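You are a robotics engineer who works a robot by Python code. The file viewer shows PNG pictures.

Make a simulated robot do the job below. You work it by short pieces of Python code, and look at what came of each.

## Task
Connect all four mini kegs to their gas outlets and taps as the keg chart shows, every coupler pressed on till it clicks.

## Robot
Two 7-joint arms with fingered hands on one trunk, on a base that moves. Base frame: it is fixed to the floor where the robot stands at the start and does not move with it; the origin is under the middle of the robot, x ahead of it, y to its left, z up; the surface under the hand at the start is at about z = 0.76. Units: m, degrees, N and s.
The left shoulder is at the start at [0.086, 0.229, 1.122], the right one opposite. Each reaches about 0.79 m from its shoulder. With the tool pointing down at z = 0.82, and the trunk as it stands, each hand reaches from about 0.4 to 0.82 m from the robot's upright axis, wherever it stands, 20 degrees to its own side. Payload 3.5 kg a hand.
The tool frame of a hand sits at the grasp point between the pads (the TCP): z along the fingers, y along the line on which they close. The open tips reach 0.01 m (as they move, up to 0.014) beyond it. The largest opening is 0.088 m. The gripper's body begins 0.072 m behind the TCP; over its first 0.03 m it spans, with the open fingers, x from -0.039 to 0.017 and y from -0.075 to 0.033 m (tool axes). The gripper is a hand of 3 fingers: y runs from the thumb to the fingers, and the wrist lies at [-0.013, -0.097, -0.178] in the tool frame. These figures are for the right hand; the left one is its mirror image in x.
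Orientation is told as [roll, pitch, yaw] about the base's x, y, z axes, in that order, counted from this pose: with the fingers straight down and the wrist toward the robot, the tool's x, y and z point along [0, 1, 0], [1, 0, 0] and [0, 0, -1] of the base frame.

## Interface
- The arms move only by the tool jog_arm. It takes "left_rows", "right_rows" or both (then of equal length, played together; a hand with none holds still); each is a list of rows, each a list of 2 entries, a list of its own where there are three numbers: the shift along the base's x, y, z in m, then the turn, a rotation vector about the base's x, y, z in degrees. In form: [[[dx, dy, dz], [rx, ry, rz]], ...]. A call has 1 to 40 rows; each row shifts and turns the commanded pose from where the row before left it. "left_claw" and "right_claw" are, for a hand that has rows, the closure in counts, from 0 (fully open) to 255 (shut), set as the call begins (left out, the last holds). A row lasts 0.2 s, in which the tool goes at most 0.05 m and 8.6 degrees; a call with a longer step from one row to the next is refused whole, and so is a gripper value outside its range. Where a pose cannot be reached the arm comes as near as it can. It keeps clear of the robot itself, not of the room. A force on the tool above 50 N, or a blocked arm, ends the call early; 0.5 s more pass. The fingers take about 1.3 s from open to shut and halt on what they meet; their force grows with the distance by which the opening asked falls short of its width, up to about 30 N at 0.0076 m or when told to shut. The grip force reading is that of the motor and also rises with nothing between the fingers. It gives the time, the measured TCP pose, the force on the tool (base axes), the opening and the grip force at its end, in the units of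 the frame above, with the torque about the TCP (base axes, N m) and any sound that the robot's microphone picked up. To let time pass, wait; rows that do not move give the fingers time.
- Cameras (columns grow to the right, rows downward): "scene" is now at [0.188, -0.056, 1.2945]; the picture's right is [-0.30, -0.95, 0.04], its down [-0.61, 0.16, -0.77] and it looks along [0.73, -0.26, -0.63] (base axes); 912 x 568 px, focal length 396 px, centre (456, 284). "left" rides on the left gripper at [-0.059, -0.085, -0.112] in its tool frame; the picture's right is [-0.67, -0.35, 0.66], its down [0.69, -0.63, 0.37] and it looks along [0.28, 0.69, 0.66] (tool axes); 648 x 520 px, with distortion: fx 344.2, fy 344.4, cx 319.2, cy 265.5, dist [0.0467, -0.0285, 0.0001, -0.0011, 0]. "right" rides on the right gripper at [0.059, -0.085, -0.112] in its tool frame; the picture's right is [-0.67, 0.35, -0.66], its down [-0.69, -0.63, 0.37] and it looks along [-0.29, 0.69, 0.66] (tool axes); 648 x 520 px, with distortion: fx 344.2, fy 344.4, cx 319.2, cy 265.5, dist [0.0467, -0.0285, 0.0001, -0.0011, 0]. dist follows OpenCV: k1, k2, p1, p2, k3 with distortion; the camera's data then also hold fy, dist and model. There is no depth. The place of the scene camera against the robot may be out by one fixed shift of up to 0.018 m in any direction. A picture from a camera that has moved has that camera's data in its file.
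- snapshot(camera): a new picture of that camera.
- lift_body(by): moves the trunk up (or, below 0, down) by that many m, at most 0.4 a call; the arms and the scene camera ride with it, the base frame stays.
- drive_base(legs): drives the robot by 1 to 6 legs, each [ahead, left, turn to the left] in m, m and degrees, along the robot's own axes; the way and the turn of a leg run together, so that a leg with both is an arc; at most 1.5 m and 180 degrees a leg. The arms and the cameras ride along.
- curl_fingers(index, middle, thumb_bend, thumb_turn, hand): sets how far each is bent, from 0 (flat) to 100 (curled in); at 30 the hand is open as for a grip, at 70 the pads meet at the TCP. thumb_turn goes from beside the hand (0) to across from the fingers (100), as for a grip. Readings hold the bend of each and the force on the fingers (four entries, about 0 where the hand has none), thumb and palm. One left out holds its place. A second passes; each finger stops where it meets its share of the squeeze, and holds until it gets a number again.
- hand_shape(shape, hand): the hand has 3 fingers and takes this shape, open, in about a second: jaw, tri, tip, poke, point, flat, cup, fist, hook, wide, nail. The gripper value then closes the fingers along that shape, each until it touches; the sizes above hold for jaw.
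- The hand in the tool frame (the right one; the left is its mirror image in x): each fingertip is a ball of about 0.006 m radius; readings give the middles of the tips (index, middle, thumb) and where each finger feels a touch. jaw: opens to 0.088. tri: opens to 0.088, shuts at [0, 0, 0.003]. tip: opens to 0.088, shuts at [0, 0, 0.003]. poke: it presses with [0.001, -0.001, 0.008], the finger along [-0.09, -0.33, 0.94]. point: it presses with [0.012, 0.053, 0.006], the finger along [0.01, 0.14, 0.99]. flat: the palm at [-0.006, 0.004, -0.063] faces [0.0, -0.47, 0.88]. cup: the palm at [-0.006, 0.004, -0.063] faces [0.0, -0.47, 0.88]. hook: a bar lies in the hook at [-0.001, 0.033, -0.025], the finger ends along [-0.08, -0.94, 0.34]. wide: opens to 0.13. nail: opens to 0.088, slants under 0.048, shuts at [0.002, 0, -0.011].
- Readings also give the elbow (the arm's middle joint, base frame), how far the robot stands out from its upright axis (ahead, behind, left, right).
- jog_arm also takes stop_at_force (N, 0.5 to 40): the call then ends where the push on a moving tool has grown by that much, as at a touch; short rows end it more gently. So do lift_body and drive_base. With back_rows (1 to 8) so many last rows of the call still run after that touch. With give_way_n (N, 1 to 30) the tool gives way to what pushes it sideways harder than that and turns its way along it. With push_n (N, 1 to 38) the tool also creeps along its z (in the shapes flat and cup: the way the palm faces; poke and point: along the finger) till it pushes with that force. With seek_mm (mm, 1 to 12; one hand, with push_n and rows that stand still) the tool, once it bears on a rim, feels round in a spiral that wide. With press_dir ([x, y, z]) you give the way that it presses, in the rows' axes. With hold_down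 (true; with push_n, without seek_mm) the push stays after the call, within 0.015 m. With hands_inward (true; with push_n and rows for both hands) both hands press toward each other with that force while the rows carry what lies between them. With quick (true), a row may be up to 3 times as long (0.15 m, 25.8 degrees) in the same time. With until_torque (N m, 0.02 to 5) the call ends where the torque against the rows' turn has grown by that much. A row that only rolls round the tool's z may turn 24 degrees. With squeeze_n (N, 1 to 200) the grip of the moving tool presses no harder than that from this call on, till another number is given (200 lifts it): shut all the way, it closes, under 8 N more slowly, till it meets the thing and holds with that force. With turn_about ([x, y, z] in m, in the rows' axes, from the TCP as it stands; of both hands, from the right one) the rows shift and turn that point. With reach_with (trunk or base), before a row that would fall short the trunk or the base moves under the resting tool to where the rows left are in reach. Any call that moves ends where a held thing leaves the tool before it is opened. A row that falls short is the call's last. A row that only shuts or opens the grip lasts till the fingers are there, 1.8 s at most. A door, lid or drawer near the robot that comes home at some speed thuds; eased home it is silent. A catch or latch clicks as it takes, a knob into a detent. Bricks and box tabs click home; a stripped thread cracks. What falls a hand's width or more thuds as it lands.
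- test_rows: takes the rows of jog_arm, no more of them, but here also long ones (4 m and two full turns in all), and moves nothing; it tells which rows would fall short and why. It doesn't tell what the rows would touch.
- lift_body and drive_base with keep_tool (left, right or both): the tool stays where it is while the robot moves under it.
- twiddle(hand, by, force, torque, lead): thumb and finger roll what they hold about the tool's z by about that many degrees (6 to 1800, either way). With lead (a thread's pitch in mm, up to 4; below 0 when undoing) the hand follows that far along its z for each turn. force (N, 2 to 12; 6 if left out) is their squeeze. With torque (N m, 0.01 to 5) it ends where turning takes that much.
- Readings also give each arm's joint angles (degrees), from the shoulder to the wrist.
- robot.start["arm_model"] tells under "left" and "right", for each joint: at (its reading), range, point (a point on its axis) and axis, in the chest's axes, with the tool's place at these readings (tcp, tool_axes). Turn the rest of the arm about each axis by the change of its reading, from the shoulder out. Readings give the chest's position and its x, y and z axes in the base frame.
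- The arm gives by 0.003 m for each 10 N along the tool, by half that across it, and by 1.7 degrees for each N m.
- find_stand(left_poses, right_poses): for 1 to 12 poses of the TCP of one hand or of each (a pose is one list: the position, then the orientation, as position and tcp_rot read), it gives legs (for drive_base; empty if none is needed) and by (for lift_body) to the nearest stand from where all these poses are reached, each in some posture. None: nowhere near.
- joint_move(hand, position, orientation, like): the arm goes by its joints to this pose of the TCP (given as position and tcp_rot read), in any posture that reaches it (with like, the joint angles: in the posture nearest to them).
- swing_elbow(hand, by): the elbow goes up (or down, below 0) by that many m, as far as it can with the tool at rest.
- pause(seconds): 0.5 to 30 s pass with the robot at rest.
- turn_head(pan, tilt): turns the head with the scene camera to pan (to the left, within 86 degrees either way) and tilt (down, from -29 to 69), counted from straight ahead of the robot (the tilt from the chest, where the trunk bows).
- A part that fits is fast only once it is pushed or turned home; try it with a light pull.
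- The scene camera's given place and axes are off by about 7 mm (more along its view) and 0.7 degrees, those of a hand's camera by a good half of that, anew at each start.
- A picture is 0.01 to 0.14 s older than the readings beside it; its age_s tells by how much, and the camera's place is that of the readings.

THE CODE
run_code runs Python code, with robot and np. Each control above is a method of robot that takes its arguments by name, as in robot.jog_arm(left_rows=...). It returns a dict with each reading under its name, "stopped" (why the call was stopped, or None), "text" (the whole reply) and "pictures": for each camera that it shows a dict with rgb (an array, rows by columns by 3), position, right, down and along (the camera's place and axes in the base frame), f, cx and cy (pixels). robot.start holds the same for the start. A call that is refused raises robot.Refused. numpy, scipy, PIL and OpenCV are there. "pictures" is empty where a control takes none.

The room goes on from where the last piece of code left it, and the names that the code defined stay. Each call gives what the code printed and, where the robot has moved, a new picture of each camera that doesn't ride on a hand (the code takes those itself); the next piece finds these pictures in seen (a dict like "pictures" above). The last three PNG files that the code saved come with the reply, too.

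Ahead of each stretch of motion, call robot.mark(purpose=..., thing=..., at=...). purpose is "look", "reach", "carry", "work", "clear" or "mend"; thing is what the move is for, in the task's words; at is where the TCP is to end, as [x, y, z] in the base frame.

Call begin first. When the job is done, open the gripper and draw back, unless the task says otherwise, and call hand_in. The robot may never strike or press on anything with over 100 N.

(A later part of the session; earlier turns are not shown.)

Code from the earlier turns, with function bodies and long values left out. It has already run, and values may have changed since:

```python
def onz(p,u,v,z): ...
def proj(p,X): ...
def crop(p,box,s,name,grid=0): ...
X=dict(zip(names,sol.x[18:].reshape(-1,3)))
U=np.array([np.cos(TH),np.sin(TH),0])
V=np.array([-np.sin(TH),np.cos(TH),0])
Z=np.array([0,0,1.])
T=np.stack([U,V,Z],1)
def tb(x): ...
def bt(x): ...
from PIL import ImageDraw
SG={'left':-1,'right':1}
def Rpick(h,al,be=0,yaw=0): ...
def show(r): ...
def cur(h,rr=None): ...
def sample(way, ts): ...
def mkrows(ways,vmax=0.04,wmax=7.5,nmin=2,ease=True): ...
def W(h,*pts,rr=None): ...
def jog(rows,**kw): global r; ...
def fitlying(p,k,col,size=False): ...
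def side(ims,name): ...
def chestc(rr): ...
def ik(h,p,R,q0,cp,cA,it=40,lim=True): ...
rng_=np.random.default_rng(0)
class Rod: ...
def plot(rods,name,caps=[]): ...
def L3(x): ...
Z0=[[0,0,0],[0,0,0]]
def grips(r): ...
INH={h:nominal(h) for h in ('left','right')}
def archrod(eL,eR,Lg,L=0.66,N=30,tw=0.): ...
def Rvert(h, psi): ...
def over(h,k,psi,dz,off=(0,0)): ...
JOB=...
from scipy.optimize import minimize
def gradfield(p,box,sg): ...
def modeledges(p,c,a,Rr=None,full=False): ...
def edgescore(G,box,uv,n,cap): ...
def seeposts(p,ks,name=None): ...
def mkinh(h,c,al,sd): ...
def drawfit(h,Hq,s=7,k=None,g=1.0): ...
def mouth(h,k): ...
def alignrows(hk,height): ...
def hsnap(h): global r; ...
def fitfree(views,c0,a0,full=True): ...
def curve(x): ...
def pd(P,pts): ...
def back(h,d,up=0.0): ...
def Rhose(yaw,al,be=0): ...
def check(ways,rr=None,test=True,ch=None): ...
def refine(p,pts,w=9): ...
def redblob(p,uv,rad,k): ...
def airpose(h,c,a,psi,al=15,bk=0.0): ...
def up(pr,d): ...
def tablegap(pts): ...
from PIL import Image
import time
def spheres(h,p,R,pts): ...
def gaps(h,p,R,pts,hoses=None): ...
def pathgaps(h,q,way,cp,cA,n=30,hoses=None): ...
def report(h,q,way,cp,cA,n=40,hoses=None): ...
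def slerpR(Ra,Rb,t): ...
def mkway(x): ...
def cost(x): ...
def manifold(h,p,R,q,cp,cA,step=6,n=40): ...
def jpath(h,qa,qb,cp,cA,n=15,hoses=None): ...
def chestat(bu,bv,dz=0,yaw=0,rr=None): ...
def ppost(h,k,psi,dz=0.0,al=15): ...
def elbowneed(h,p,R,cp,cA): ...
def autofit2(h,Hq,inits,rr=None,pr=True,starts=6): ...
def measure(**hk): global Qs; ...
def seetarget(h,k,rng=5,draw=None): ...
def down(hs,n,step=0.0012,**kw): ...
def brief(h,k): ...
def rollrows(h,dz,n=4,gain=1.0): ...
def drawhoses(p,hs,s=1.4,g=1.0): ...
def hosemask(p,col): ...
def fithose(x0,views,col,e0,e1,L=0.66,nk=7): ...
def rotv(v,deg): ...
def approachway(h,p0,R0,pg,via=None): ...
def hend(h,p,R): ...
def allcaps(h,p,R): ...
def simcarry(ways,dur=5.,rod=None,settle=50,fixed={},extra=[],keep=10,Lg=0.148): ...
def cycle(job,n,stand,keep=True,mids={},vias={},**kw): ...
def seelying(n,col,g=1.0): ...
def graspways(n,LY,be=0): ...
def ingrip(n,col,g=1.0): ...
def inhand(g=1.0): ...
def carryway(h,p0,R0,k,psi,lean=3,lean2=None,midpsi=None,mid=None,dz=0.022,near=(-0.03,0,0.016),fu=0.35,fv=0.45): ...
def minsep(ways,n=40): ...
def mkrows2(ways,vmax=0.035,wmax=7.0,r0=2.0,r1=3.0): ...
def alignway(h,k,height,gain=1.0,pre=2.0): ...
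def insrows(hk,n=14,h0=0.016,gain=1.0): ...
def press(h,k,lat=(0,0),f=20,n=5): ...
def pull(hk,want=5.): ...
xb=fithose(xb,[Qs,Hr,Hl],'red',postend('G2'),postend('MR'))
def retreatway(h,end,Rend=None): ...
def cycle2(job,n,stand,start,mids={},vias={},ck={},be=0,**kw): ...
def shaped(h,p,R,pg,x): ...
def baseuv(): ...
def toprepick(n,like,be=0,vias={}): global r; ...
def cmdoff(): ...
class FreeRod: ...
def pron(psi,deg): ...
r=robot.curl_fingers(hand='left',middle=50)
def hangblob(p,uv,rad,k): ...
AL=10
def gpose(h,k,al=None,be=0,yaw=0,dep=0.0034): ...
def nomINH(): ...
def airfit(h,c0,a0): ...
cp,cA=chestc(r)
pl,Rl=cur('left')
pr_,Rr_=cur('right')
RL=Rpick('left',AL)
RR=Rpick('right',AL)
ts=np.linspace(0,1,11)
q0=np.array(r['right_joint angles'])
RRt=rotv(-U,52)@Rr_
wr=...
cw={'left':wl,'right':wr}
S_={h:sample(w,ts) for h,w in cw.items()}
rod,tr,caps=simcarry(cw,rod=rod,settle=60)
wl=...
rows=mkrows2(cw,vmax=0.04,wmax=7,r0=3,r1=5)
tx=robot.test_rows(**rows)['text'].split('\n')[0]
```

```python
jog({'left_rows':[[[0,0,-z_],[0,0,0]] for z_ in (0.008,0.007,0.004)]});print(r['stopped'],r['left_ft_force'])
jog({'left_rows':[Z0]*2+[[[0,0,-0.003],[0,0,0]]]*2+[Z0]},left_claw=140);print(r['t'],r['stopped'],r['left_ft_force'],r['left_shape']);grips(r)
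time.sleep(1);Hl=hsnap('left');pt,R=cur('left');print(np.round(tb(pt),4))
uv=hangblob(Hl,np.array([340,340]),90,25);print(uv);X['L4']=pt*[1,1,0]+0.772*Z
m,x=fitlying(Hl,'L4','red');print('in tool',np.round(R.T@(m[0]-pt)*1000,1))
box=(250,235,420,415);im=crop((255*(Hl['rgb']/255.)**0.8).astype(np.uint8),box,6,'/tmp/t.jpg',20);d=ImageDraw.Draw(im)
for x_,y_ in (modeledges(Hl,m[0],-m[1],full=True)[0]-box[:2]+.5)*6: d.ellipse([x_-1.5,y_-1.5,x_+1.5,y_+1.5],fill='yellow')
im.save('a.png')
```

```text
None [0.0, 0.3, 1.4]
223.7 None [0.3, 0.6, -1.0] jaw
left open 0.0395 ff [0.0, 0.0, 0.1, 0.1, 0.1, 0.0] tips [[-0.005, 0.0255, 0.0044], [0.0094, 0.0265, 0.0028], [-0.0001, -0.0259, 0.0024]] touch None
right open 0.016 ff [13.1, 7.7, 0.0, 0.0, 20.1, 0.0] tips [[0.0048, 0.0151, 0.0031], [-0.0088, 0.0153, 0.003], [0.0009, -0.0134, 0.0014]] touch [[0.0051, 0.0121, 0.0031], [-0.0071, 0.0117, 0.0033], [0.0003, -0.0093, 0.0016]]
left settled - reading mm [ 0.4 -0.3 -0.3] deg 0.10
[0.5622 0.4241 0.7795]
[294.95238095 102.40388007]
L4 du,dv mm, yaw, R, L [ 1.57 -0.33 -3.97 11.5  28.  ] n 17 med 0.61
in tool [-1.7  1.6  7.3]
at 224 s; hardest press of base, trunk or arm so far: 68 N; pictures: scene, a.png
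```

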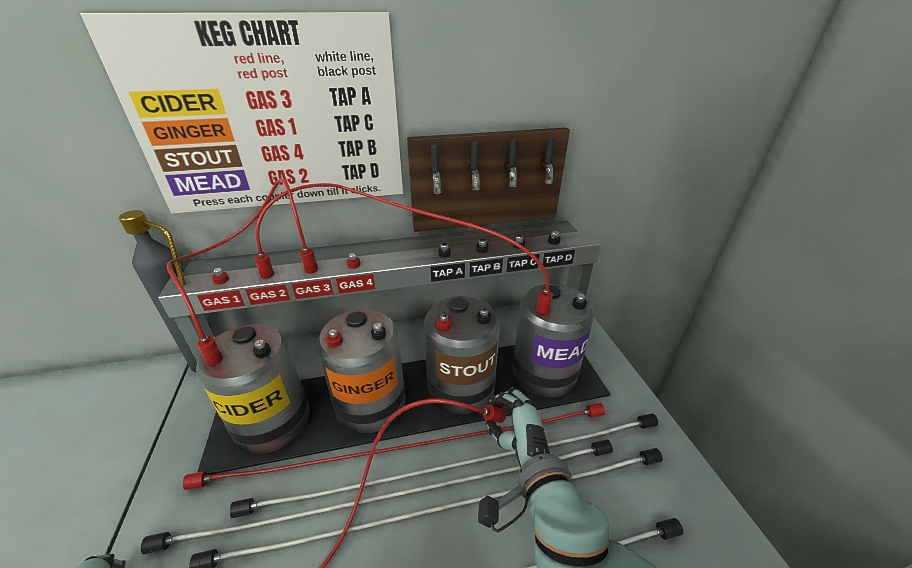

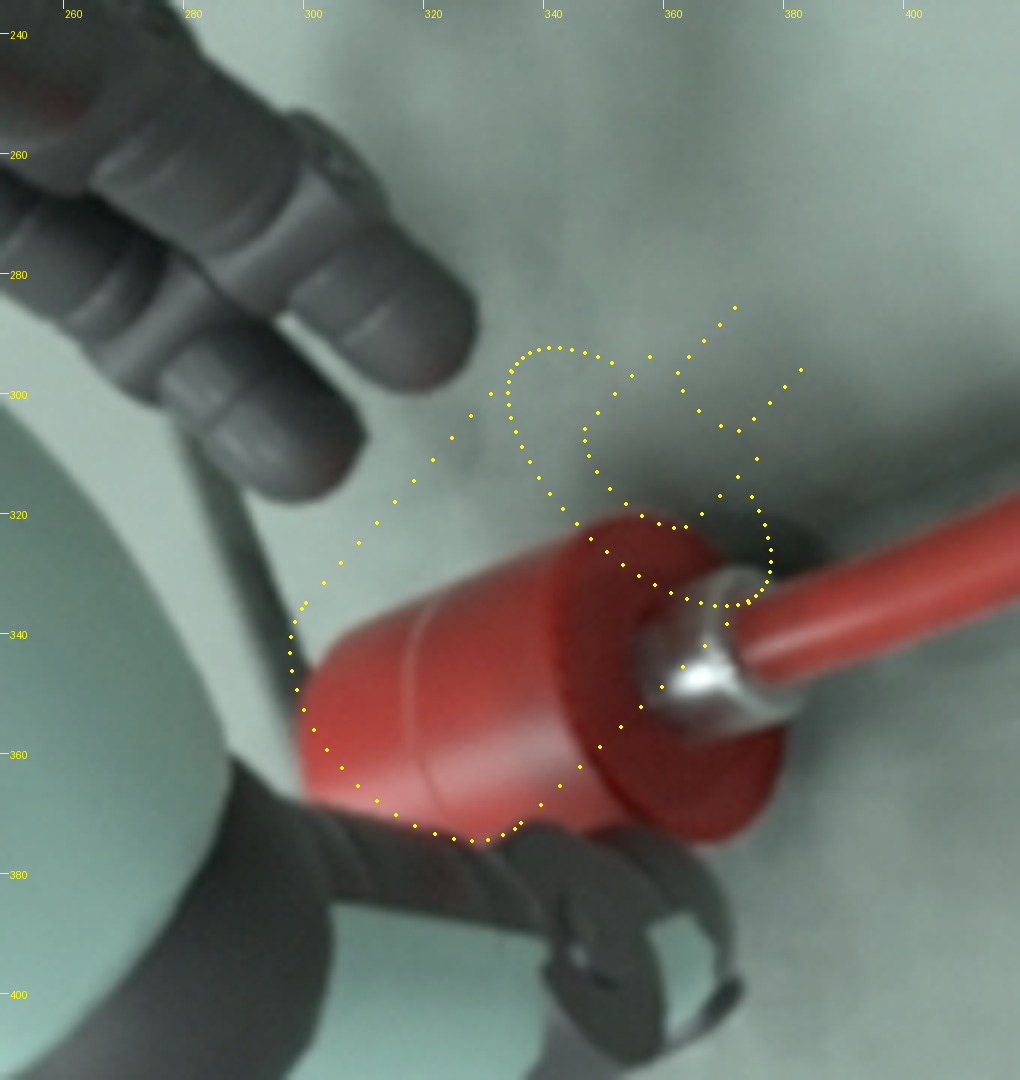

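```python
def fittable(p,c0,yaws,h,zc=0.772):
    u,v=proj(p,c0)[0].astype(int);box=(max(u-90,0),max(v-90,0),min(u+90,648),min(v+90,520));GG=[gradfield(p,box,s) for s in (2.5,1.0)];best=[]
    def mk(x): return np.r_[(c0+(x[0]*U+x[1]*V)/1000)[:2],zc],rotv(Z,3*x[2])@(SG[h]*V)
    for yw in yaws:
        for j in range(3):
            x=np.r_[rng_.normal(0,3,2)*(j>0),yw/3]
            for G in GG: s=minimize(lambda x:-edgescore(G,box,*modeledges(p,*mk(x)),0.03),x,method='Nelder-Mead',options=dict(initial_simplex=np.vstack([x,x+np.eye(3)*1.5]),xatol=0.03,fatol=0.02,maxfev=300));x=s.x
            best.append((s.fun,x))
    best.sort(key=lambda b:b[0]);c,a=mk(best[0][1]);print('centre',np.round(tb(c),4),'yaw %.1f'%(3*best[0][1][2]),np.round([b[0] for b in best[:4]],1))
    im=crop((255*(p['rgb']/255.)**0.8).astype(np.uint8),box,5,'/tmp/t.jpg',20);d=ImageDraw.Draw(im)
    for x_,y_ in (modeledges(p,c,a,full=True)[0]-box[:2]+.5)*5: d.ellipse([x_-1.5,y_-1.5,x_+1.5,y_+1.5],fill='yellow')
    return c,a,3*best[0][1][2],im
c,a,yw,im=fittable(Hl,onz(Hl,340,355,0.772),(-20,-30,-40),'left');im.save('a.png');print('in tool',np.round(R.T@(c-pt)*1000,1))
X['L4']=c;pk=gpose('left','L4',yaw=yw*0.85,dep=0.0026);report('left',np.array(r['left_joint angles']),W('left',(1,*pk)),*chestc(r));print(np.round(tb(pk[0]+pk[1]@[-0.059,-0.085,-0.112]),3))
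```

```text
centre [0.5555 0.4285 0.772 ] yaw -24.0 [-152.6 -152.6 -152.6 -152.6]
in tool [ 2.9 -6.8  8.1]
left end q [ 48.  80. -93. 112.   8. -36.  92.] err 0.000 limit margin [114.  67.  54.  30. 140. 105.  66.] {'table': '0.124@1.00', 'handtable': '0.000@1.00', 'rack': '1.000@0.00', 'keg': '0.187@0.00', 'mani': '0.304@0.00', 'hose': '0.274@0.00'}
[0.448 0.383 0.874]
at 224 s; hardest press of base, trunk or arm so far: 68 N; pictures: a.png
```

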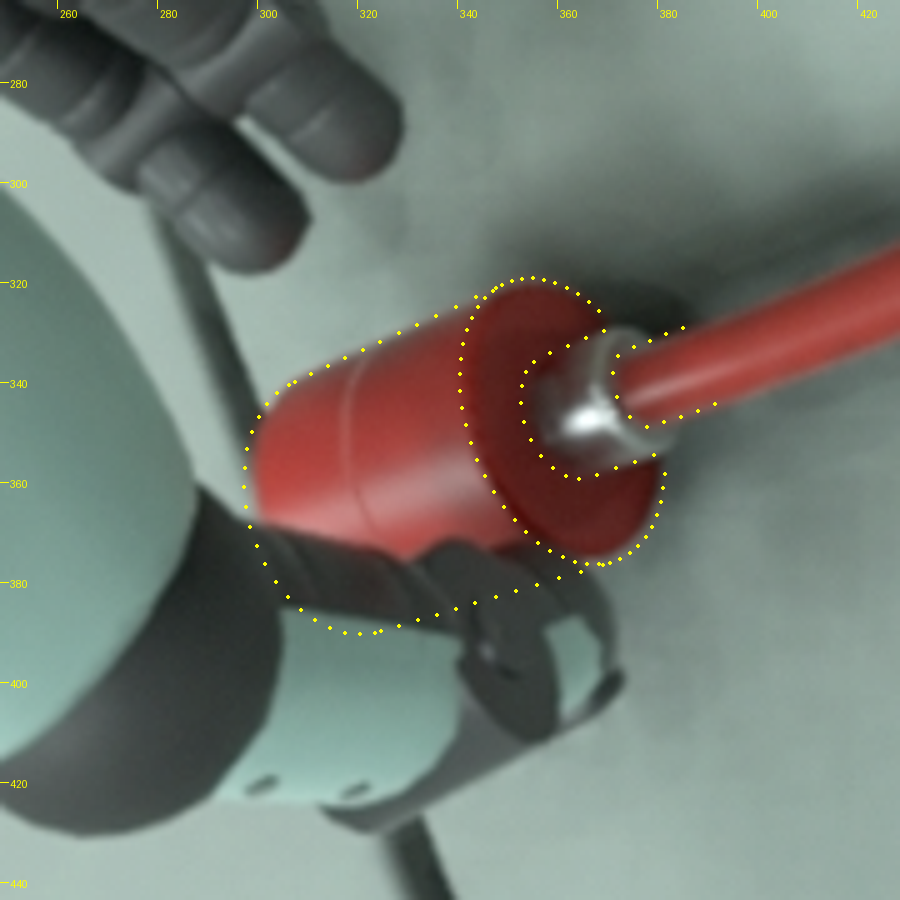

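```python
pk=gpose('left','L4',yaw=yw*0.9,dep=0.0022)
robot.mark(purpose='mend',thing='red coupler: grip it anew',at=L3(pk[0]))
jog(mkrows2({'left':W('left',(0.6,pk[0]+0.003*Z,slerpR(R,pk[1],0.75)),(1,*pk))},wmax=6));print(r['stopped'],r['left_ft_force'])
Hl=hsnap('left');pt,R=cur('left');c,a,yw2,im=fittable(Hl,c,(yw,),'left');print('in tool',np.round(R.T@(c-pt)*1000,1),np.round(R.T@a,2));im.save('a.png')
```

```text
None [-0.3, 0.1, -0.3]
left settled - reading mm [-0.   0.2 -0.5] deg 0.07
centre [0.552  0.4295 0.772 ] yaw -24.9 [-156.4 -156.3  -99.1]
in tool [ 2.4 -3.4  2. ] [-0.98 -0.06 -0.18]
at 226 s; hardest press of base, trunk or arm so far: 68 N; pictures: scene, a.png
```

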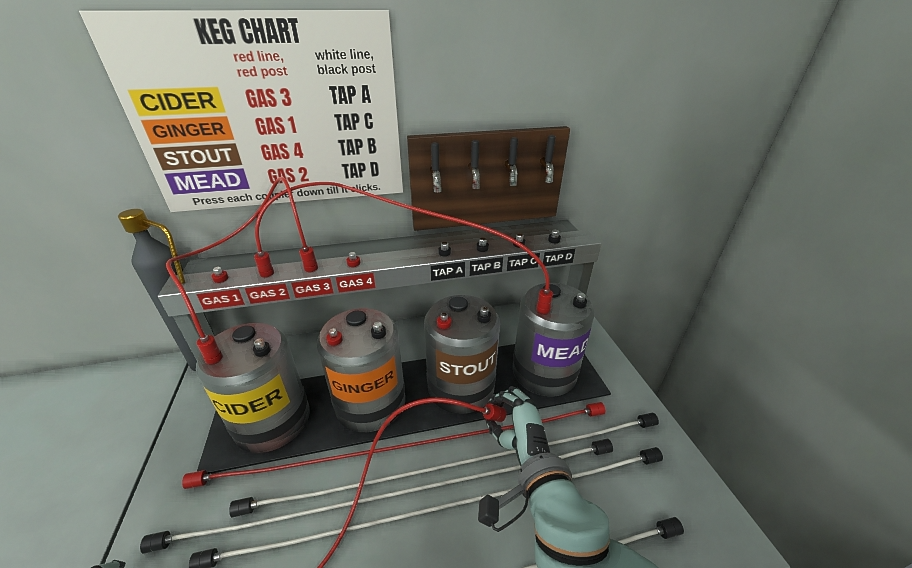

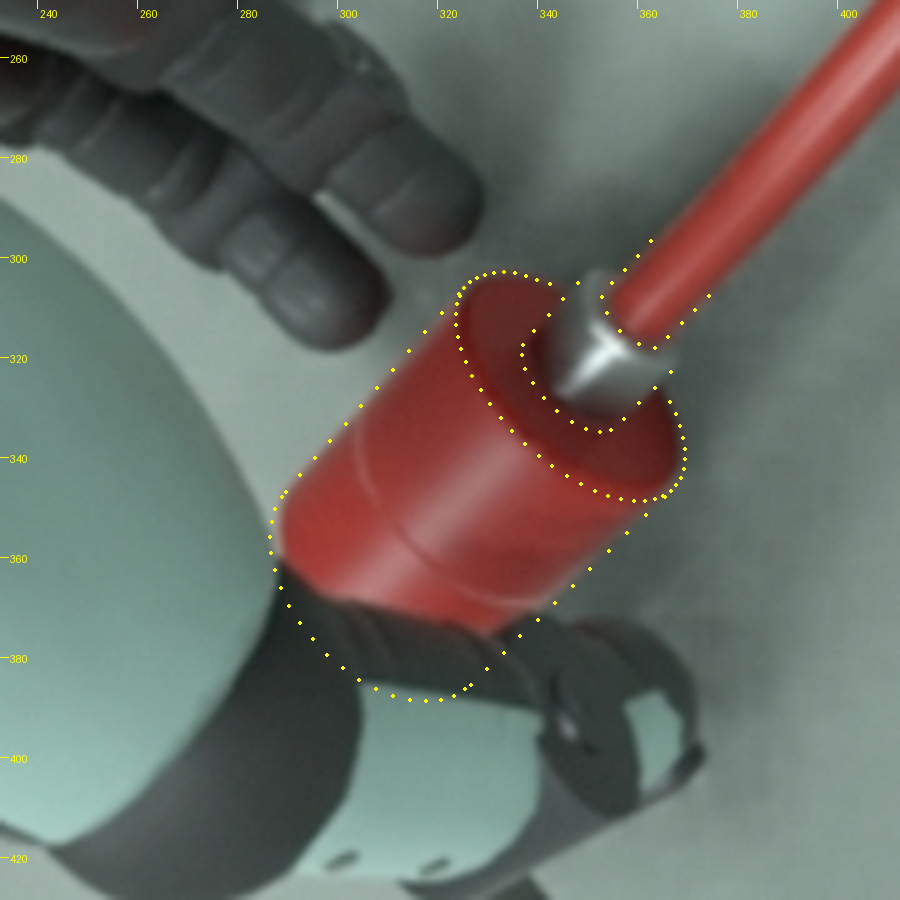

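```python
d=-0.002*R[:,1]*[1,1,0]
jog({'left_rows':[[L3(d),[0,0,0]]]+[Z0]*6},left_claw=255,squeeze_n=22);print(r['t'],r['stopped']);grips(r)
INH['left']=mkinh('left',[2.5,-1,2.5],11,0)
def inhand(g=1.0):
    ims=[]
    for h in ('left','right'):
        Hq=hsnap(h);c,a=INH[h];al=np.degrees(np.arctan2(-a[2],SG[h]*a[0]));sd=np.degrees(np.arcsin(a[1]))
        autofit2(h,Hq,[INH[h],mkinh(h,[-2.5*SG[h],0,1],AL+3,0),mkinh(h,c*1000,al+6,sd-6)],starts=3);ims.append(drawfit(h,Hq,g=g))
    side(ims,'a.png')
inhand()
```

```text
227.3 None
left open 0.0161 ff [13.7, 5.8, 0.0, 0.0, 19.6, 0.0] tips [[-0.0023, 0.0111, 0.0028], [0.0094, 0.0136, 0.0025], [0.0005, -0.0162, 0.0014]] touch [[-0.0032, 0.0098, 0.0033], [0.0097, 0.0094, 0.0032], [0.0006, -0.0128, 0.0022]]
right open 0.016 ff [13.2, 7.7, 0.0, 0.0, 20.2, 0.0] tips [[0.0048, 0.0151, 0.0031], [-0.0088, 0.0153, 0.003], [0.0009, -0.0134, 0.0014]] touch [[0.0048, 0.0123, 0.0025], [-0.0076, 0.0125, 0.0029], [0.0, -0.0101, 0.003]]
left settled - reading mm [1.3 0.9 1.7] deg 0.12
  score 142.6 [ 4.  -1.4  1.9] alpha 9.3 side -0.2 tilt [-21.1 -53.3] scale 0.996
  score 142.5 [ 4.  -1.5  1.8] alpha 9.2 side -0.2 tilt [-21.  -53.3] scale 0.996
  score 142.6 [ 4.  -1.4  1.9] alpha 9.3 side -0.2 tilt [-21.1 -53.3] scale 0.996
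right settled - reading mm [0.4 1.2 0.3] deg 0.09
  score 158.4 [-1.9  1.3  0.5] alpha 13.5 side 0.5 tilt [-6.4 43.8] scale 0.998
  score 158.4 [-1.9  1.3  0.5] alpha 13.5 side 0.5 tilt [-6.4 43.8] scale 0.998
  score 158.4 [-1.9  1.3  0.5] alpha 13.4 side 0.4 tilt [-6.4 43.8] scale 0.998
at 227 s; hardest press of base, trunk or arm so far: 68 N; pictures: scene, a.png
```

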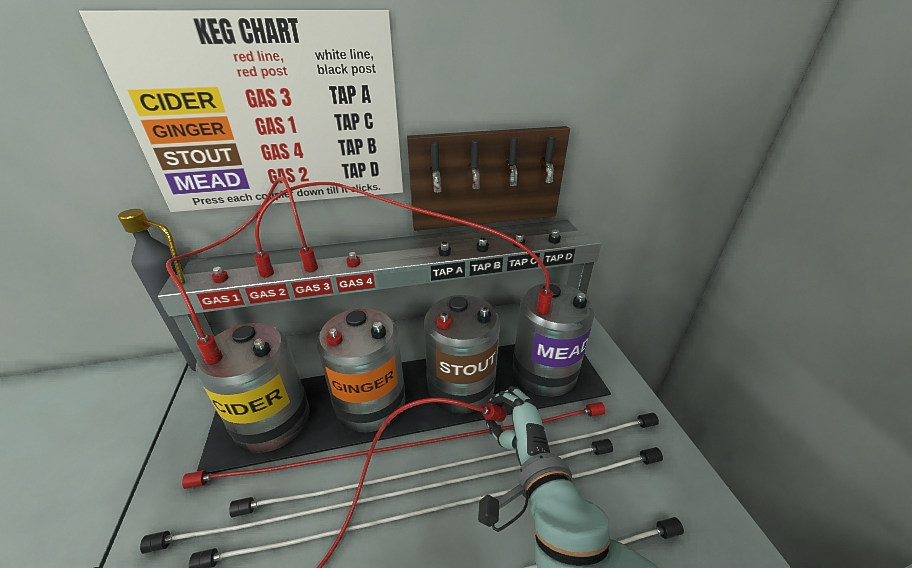

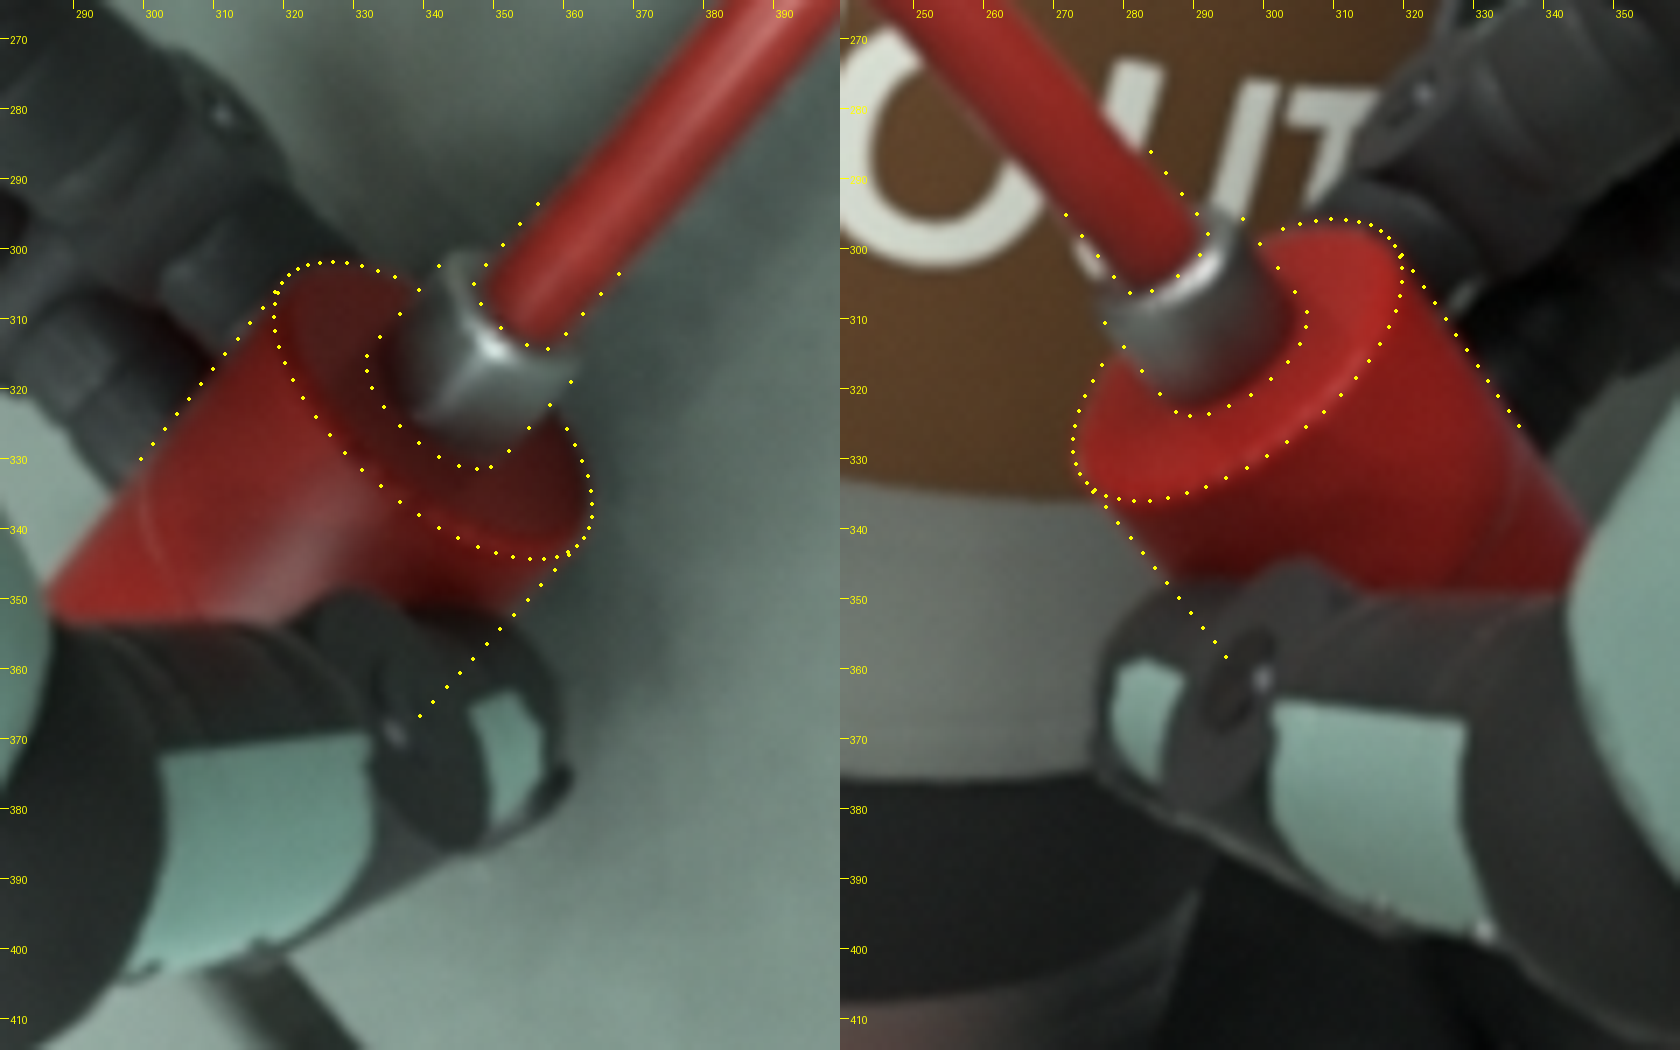

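```python
INH['left']=mkinh('left',[3.8,-1.2,2.2],11,0)
cp,cA=chestc(r)
def probe(h,pose,deltas):
    w=carryway(h,*cur(h),'G4',43,0,8,mid=(0.70,0.22,1.09),fu=0.5)[:-2]+[(1,*pose)]
    base=mkrows({h:w},vmax=0.12,wmax=25)[h+'_rows']
    for d in deltas:
        t=robot.test_rows(**{h+'_rows':base+[[L3(T@np.array(d)),[0,0,0]]]})['text'];l=[x for x in t.split('\n') if 'fingertips' in x][0];c=np.array(eval(l.split(': ')[1]))
        want=np.array([pose[0]+T@np.array(d)+pose[1]@np.array(x) for x in r[h+'_fingertips']]);print(d,np.round(tb((c-want).mean(0))*1000,1),t.split('\n')[0][:230])
for psi in (43,30,55):
    print(psi);probe('left',over('left','G4',psi,0.01),[(0,0,0),(0.01,0,0),(0.02,0,0),(0.035,0,0),(0,-0.02,0),(0,-0.05,0)])
```

```text
43
(0, 0, 0) [-0.6 -0.9  0.1] left hand would fall short: row 10, 11 (row 10: joint 7 at its end (1 is at the shoulder); short by 0.006 m and 0.0 degrees; the last pose is in reach with the trunk moved by -0.1 m; with reach_with the robot looks for a place fro
(0.01, 0, 0) [-0.5 -0.8  0.1] left hand would fall short: row 10, 11 (row 10: joint 7 at its end (1 is at the shoulder); short by 0.006 m and 0.0 degrees; the last pose is in reach with the trunk moved by -0.15 m; with reach_with the robot looks for a place fr
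(0.02, 0, 0) [-0.4 -0.8  0.1] left hand would fall short: row 10, 11 (row 10: joint 7 at its end (1 is at the shoulder); short by 0.006 m and 0.0 degrees; the last pose is in reach with the trunk moved by -0.15 m; with reach_with the robot looks for a place fr
(0.035, 0, 0) [-0.4 -0.5  0.1] left hand would fall short: row 10, 11 (row 10: joint 7 at its end (1 is at the shoulder); short by 0.006 m and 0.0 degrees; the last pose is in reach with the trunk moved by -0.2 m; with reach_with the robot looks for a place fro
(0, -0.02, 0) [-0.6 -0.9  0.1] left hand would fall short: row 10, 11 (row 10: joint 7 at its end (1 is at the shoulder); short by 0.006 m and 0.0 degrees; the last pose is in reach with the trunk moved by -0.15 m; with reach_with the robot looks for a place fr
(0, -0.05, 0) [-0.8 -0.7  0.1] left hand would fall short: row 10, 11 (row 10: joint 7 at its end (1 is at the shoulder); short by 0.006 m and 0.0 degrees; the last pose is in reach with the trunk moved by -0.15 m; with reach_with the robot looks for a place fr
30
(0, 0, 0) [-0.9 -0.8  0.1] left hand would fall short: row 10, 11 (row 10: joint 7 at its end (1 is at the shoulder); short by 0.018 m and 1.0 degrees; the last pose is in reach with the trunk moved by -0.15 m; with reach_with the robot looks for a place fr
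(0.01, 0, 0) [-0.7 -0.7  0.1] left hand would fall short: row 10, 11 (row 10: joint 7 at its end (1 is at the shoulder); short by 0.018 m and 1.0 degrees; the last pose is in reach with the trunk moved by -0.15 m; with reach_with the robot looks for a place fr
(0.02, 0, 0) [-0.7 -1.3  0.1] left hand would fall short: row 10, 11 (row 10: joint 7 at its end (1 is at the shoulder); short by 0.018 m and 1.0 degrees; the last pose is in reach with the trunk moved by -0.15 m; with reach_with the robot looks for a place fr
(0.035, 0, 0) [-0.6 -0.7  0.1] left hand would fall short: row 10, 11 (row 10: joint 7 at its end (1 is at the shoulder); short by 0.018 m and 1.0 degrees; the last pose is in reach with the trunk moved by -0.2 m; with reach_with the robot looks for a place fro
(0, -0.02, 0) [-0.6 -1.3  0.1] left hand would fall short: row 10, 11 (row 10: joint 7 at its end (1 is at the shoulder); short by 0.018 m and 1.0 degrees; the last pose is in reach with the trunk moved by -0.15 m; with reach_with the robot looks for a place fr
(0, -0.05, 0) [-0.7 -0.7  0.1] left hand would fall short: row 10, 11 (row 10: joint 7 at its end (1 is at the shoulder); short by 0.018 m and 1.0 degrees; the last pose is in reach with the trunk moved by -0.2 m; with reach_with the robot looks for a place fro
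55
(0, 0, 0) [-0.6 -0.8  0.1] left hand would fall short: row 10, 11 (row 10: the arm is stretched; short by 0.007 m and 0.0 degrees; the last pose is in reach with the trunk moved by -0.1 m; with reach_with the robot looks for a place from which the rows are 
(0.01, 0, 0) [-0.8 -0.8  0.1] left hand would fall short: row 10, 11 (row 10: the arm is stretched; short by 0.007 m and 0.0 degrees; the last pose is in reach with the trunk moved by -0.15 m; with reach_with the robot looks for a place from which the rows are
(0.02, 0, 0) [-0.6 -1.   0.1] left hand would fall short: row 10, 11 (row 10: the arm is stretched; short by 0.007 m and 0.0 degrees; the last pose is in reach with the trunk moved by -0.15 m; with reach_with the robot looks for a place from which the rows are
(0.035, 0, 0) [-0.8 -1.2  0.1] left hand would fall short: row 10, 11 (row 10: the arm is stretched; short by 0.007 m and 0.0 degrees; the last pose is in reach with the trunk moved by -0.2 m; with reach_with the robot looks for a place from which the rows are 
(0, -0.02, 0) [-0.5 -1.   0.1] left hand would fall short: row 10, 11 (row 10: the arm is stretched; short by 0.007 m and 0.0 degrees; the last pose is in reach with the trunk moved by -0.15 m; with reach_with the robot looks for a place from which the rows are
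(0, -0.05, 0) [-0.3 -1.1  0.1] left hand would fall short: row 10, 11 (row 10: the arm is stretched; short by 0.007 m and 0.0 degrees; the last pose is in reach with the trunk moved by -0.15 m; with reach_with the robot looks for a place from which the rows are
at 227 s; hardest press of base, trunk or arm so far: 68 N; pictures: scene
```

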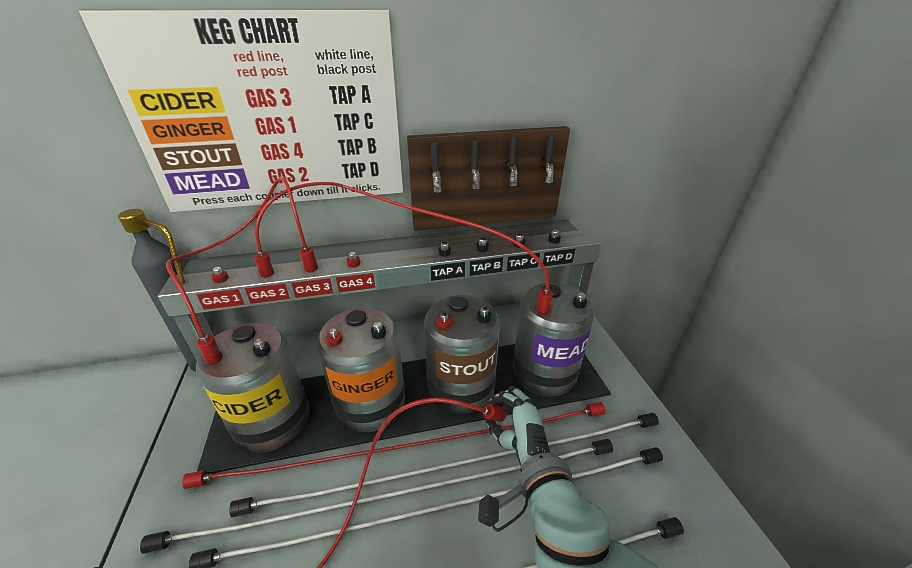

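```python
def chestat(bu,bv,dz=0,yaw=0,rr=None):
    # dz: trunk move from now; the chest goes 0.34 forward per unit down and bows 6.8 deg per 0.1
    rr=rr or r;cp,cA=chestc(rr);b=np.r_[rr['robot x, y, heading'][:2],0];Ry=rotv(Z,yaw)
    return bt([bu,bv,0])+Ry@(cp-b+dz*1.04*Z-dz*0.345*U),Ry@rotv(V,-dz*68)@cA
b_=baseuv();print(b_)
for dz in (0,-0.05,-0.08):
  for bv in (0.084,0.04,0.0,-0.04):
    c_,A_=chestat(b_[0],bv,dz)
    print('dz',dz,'bv',bv,{j:[int(elbowneed(h,*ppost(h,k,psi,al=12),c_,A_)) for h,(k,psi) in zip(('left','right'),JOB[j])] for j in 'daefgh'})
for dz in (-0.05,-0.07):
    c_,A_=chestat(*b_,dz);print(dz)
    cw={'left':carryway('left',*cur('left'),'G4',47,0,8,mid=(0.72,0.22,1.09),fu=0.55,dz=0.026),'right':carryway('right',*cur('right'),'SR',43,0,8,mid=(0.69,-0.13,1.06),fu=0.6)}
    for h in cw:
        q,e,_=ik(h,*cur(h),r[h+'_joint angles'],c_,A_);print('  start',np.round(q));report(h,q,cw[h],c_,A_)
```

```text
[0.14083001 0.08399309]
dz 0 bv 0.084 {'d': [38, 94], 'a': [42, 77], 'e': [94, 51], 'f': [-6, 57], 'g': [77, 27], 'h': [-233, 36]}
dz 0 bv 0.04 {'d': [46, 92], 'a': [35, 69], 'e': [95, 50], 'f': [52, 57], 'g': [84, 38], 'h': [-99, 45]}
dz 0 bv 0.0 {'d': [50, 89], 'a': [23, 59], 'e': [95, 47], 'f': [63, 55], 'g': [88, 43], 'h': [-42, 50]}
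dz 0 bv -0.04 {'d': [53, 84], 'a': [-32, 47], 'e': [95, 43], 'f': [71, 52], 'g': [91, 46], 'h': [-18, 54]}
dz -0.05 bv 0.084 {'d': [56, 104], 'a': [58, 88], 'e': [105, 65], 'f': [53, 69], 'g': [89, 49], 'h': [-188, 53]}
dz -0.05 bv 0.04 {'d': [61, 102], 'a': [54, 80], 'e': [106, 64], 'f': [67, 69], 'g': [95, 55], 'h': [-43, 60]}
dz -0.05 bv 0.0 {'d': [64, 99], 'a': [48, 72], 'e': [106, 62], 'f': [76, 68], 'g': [99, 59], 'h': [-17, 64]}
dz -0.05 bv -0.04 {'d': [66, 95], 'a': [39, 62], 'e': [105, 58], 'f': [83, 66], 'g': [102, 61], 'h': [37, 67]}
dz -0.08 bv 0.084 {'d': [63, 109], 'a': [65, 93], 'e': [110, 71], 'f': [61, 75], 'g': [94, 56], 'h': [-149, 60]}
dz -0.08 bv 0.04 {'d': [68, 107], 'a': [61, 86], 'e': [111, 70], 'f': [73, 75], 'g': [100, 62], 'h': [-30, 66]}
dz -0.08 bv 0.0 {'d': [71, 104], 'a': [56, 78], 'e': [111, 68], 'f': [82, 74], 'g': [104, 65], 'h': [-4, 70]}
dz -0.08 bv -0.04 {'d': [72, 100], 'a': [48, 69], 'e': [111, 65], 'f': [89, 71], 'g': [108, 67], 'h': [48, 73]}
-0.05
  start [ 55.  91. -92. 123.  15. -37.  87.]
left end q [ 81.  24. -54.  58.   9. -44. 167.] err 0.000 limit margin [ 88.  41.  55.  12. 134. 100.   0.] {'table': '0.124@0.00', 'handtable': '-0.000@0.00', 'rack': '1.000@0.00', 'keg': '0.068@1.00', 'mani': '0.036@1.00', 'hose': '0.008@1.00'}
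  start [  8.  31. -26. 127. -22. -57. 104.]
right end q [ 36.  16. -12. 107.  10. -61. 124.] err 0.000 limit margin [ 74.  39. 121.   8. 123.  84.  48.] {'table': '0.026@1.00', 'handtable': '0.109@0.00', 'rack': '0.082@0.00', 'keg': '0.027@1.00', 'mani': '0.087@1.00', 'hose': '0.082@1.00'}
-0.07
  start [ 58.  96. -92. 128.  17. -38.  86.]
left end q [ 83.  27. -54.  63.  14. -48. 166.] err 0.000 limit margin [ 86.  37.  55.  10. 124.  97.   0.] {'table': '0.124@0.00', 'handtable': '-0.000@0.00', 'rack': '1.000@0.00', 'keg': '0.068@1.00', 'mani': '0.036@1.00', 'hose': '0.008@1.00'}
  start [  9.  31. -25. 131. -17. -61. 102.]
right end q [ 38.  15. -10. 110.  13. -66. 122.] err 0.000 limit margin [ 75.  37. 122.   5. 119.  77.  49.] {'table': '0.003@0.82', 'handtable': '0.109@0.00', 'rack': '0.080@0.00', 'keg': '0.027@1.00', 'mani': '0.087@1.00', 'hose': '0.082@1.00'}
at 227 s; hardest press of base, trunk or arm so far: 68 N; pictures: none, as the robot has not moved
```

```python
def split(w,i):
    t0=w[i][0];return [(t/t0,p,R) for t,p,R in w[:i+1]],[((t-t0)/(1-t0),p,R) for t,p,R in w[i:]]
cp,cA=chestc(r);c_,A_=chestat(*baseuv(),-0.045)
cw={'left':carryway('left',*cur('left'),'G4',47,0,8,mid=(0.71,0.21,1.09),fu=0.55,dz=0.026,midpsi=58),'right':carryway('right',*cur('right'),'SR',43,0,8,mid=(0.69,-0.125,1.07),fu=0.6)}
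for h in cw:
    w1,w2=split(cw[h],3);q=report(h,np.array(r[h+'_joint angles']),w1,cp,cA)
    for s in (0.3,0.6,1): q,e,_=ik(h,*w2[0][1:],q,*chestat(*baseuv(),-0.045*s))
    report(h,q,w2+[(1.2,w2[-1][1]-0.025*Z,w2[-1][2])],c_,A_) if False else report(h,q,[(t/1.2,p,R) for t,p,R in w2]+[(1,w2[-1][1]-0.025*Z,w2[-1][2])],c_,A_)
minsep(cw)
ims=[]
for Lg in (0.138,):
    eL,eR=hend('left',*cur('left')),hend('right',*cur('right'));rod=archrod(eL,eR,Lg)
    for i in range(80): rod.step(eL,eR,[])
    rod.tw0=None;rod.tw=0;x0=rod.x.copy()
    rod,tr,caps=simcarry(cw,rod=rod,keep=10);print('twist',np.degrees(rod.tw));plot([rod.x,xb,x0]+tr[3:8],'a.png',caps)
w1={h:split(cw[h],3)[0] for h in cw};rows=mkrows2(w1);print(len(rows['left_rows']),robot.test_rows(**rows)['text'].split('\n')[0])
```

```text
left end q [ 40.  61. -40. 122.  13. -48. 165.] err 0.000 limit margin [105.  51.  54.  20. 147. 116.   7.] {'table': '0.124@0.00', 'handtable': '-0.000@0.00', 'rack': '1.000@0.00', 'keg': '0.097@0.74', 'mani': '0.190@1.00', 'hose': '0.088@0.97'}
left end q [ 77.  21. -51.  55.   2. -40. 166.] err 0.000 limit margin [ 90.  44.  96.  16. 136. 104.   6.] {'table': '0.197@0.15', 'handtable': '0.248@1.00', 'rack': '1.000@0.00', 'keg': '0.043@1.00', 'mani': '0.011@1.00', 'hose': '0.008@0.87'}
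right end q [ 18.  33.  -7. 127.  31. -60. 120.] err 0.000 limit margin [ 71.  51. 118.  16. 129. 104.  52.] {'table': '0.094@0.00', 'handtable': '0.109@0.00', 'rack': '0.068@0.92', 'keg': '0.067@0.28', 'mani': '0.204@1.00', 'hose': '0.111@1.00'}
right end q [ 34.  21. -18. 104.   5. -56. 132.] err 0.000 limit margin [ 91.  44. 129.  11. 125.  86.  40.] {'table': '0.036@1.00', 'handtable': '0.192@1.00', 'rack': '0.060@0.00', 'keg': '0.002@1.00', 'mani': '0.087@0.85', 'hose': '0.080@0.77'}
hand-hand gap 0.145 TCP span start 0.559 max 0.559
twist -129.51138253417176
19 every row is in reach
at 227 s; hardest press of base, trunk or arm so far: 68 N; pictures: scene, a.png
```

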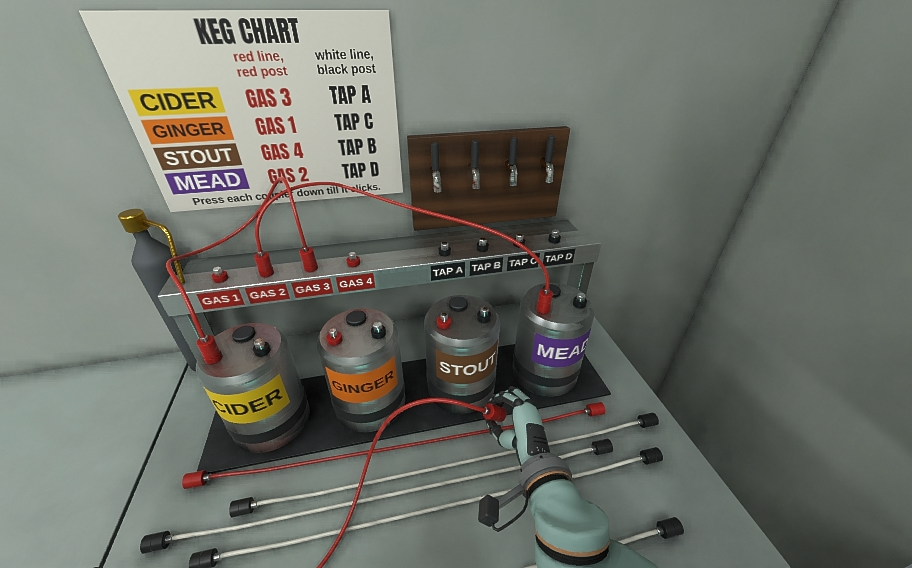

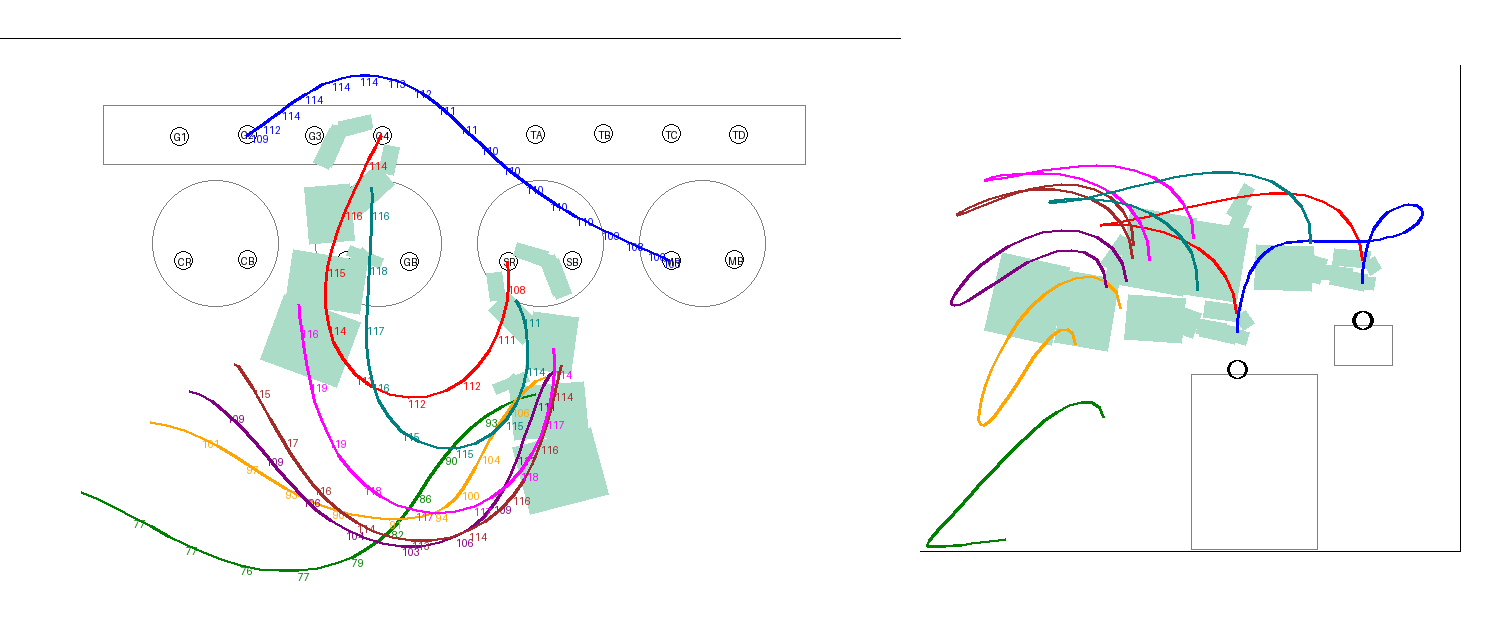

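```python
def mkd(l1,l2,l3,psiL=47,psiR=43):
    pl,Rl=cur('left');pr_,Rr_=cur('right');out={}
    RmL=rotv(V,l2)@Rvert('left',psiL+10);RmR=rotv(V,l2)@Rvert('right',psiR+8);R0L=Rpick('left',AL,yaw=5)
    eL=over('left','G4',psiL,0.026);eR=over('right','SR',psiR,0.022)
    out['left']=[(0,pl,Rl),(0.15,bt([0.575,0.45,0.84]),slerpR(Rl,R0L,0.8)),(0.42,bt([0.66,0.42,1.0]),rotv(V,l1)@slerpR(R0L,Rvert('left',psiL+10),0.6)),(0.7,bt([0.71,0.22,1.09]),RmL),(0.9,eL[0]+T@np.array([-0.03,0,0.016]),rotv(V,l3)@Rvert('left',psiL+2)),(1,*eL)]
    out['right']=[(0,pr_,Rr_),(0.15,bt([0.66,-0.115,0.925]),rotv(V,8)@Rr_),(0.42,bt([0.675,-0.12,1.0]),rotv(V,l1)@slerpR(Rr_,Rvert('right',psiR+8),0.55)),(0.7,bt([0.69,-0.11,1.07]),RmR),(0.9,eR[0]+T@np.array([-0.03,0,0.016]),rotv(V,l3)@Rvert('right',psiR+2)),(1,*eR)]
    return out
eL,eR=hend('left',*cur('left')),hend('right',*cur('right'));res=[]
for l1,l2,l3 in ((10,10,8),(20,10,8),(20,20,10)):
    cw=mkd(l1,l2,l3)
    for Lg in (0.135,0.148):
        rod=Rod(eL[0],eR[0],Lg=Lg);rod.x=x0.copy();rod,tr,caps=simcarry(cw,rod=rod,keep=10);res.append(rod.x);print(l1,l2,l3,Lg,'tw %.0f'%np.degrees(rod.tw),[tuple(np.round(x[15][[0,2]],2).tolist()) for x in tr[2:]],'final',np.round(rod.x[15],2))
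plot(res+[xb],'a.png',caps)
```

```text
10 10 8 0.135 tw -56 [(0.66, 0.8), (0.7, 0.88), (0.78, 0.96), (0.89, 1.09), (0.95, 1.1), (1.03, 1.04), (1.03, 1.04)] final [ 1.03 -0.04  1.04]
10 10 8 0.148 tw -120 [(0.66, 0.81), (0.73, 0.9), (0.84, 1.05), (0.88, 1.17), (0.94, 1.19), (1.03, 1.14), (1.03, 1.15)] final [ 1.02 -0.13  1.18]
20 10 8 0.135 tw -56 [(0.67, 0.8), (0.74, 0.88), (0.76, 0.94), (0.89, 1.09), (0.95, 1.1), (1.03, 1.04), (1.03, 1.04)] final [ 1.03 -0.04  1.04]
20 10 8 0.148 tw -119 [(0.67, 0.81), (0.75, 0.9), (0.82, 0.99), (0.88, 1.17), (0.94, 1.19), (1.03, 1.14), (1.03, 1.16)] final [ 1.02 -0.13  1.18]
20 20 10 0.135 tw -41 [(0.67, 0.8), (0.74, 0.88), (0.76, 0.93), (0.89, 1.06), (0.95, 1.06), (1.03, 1.03), (1.03, 1.02)] final [ 1.03 -0.03  1.02]
20 20 10 0.148 tw -116 [(0.67, 0.81), (0.75, 0.9), (0.81, 0.98), (0.9, 1.14), (0.96, 1.13), (1.03, 1.11), (1.03, 1.11)] final [ 1.02 -0.13  1.19]
at 227 s; hardest press of base, trunk or arm so far: 68 N; pictures: a.png
```

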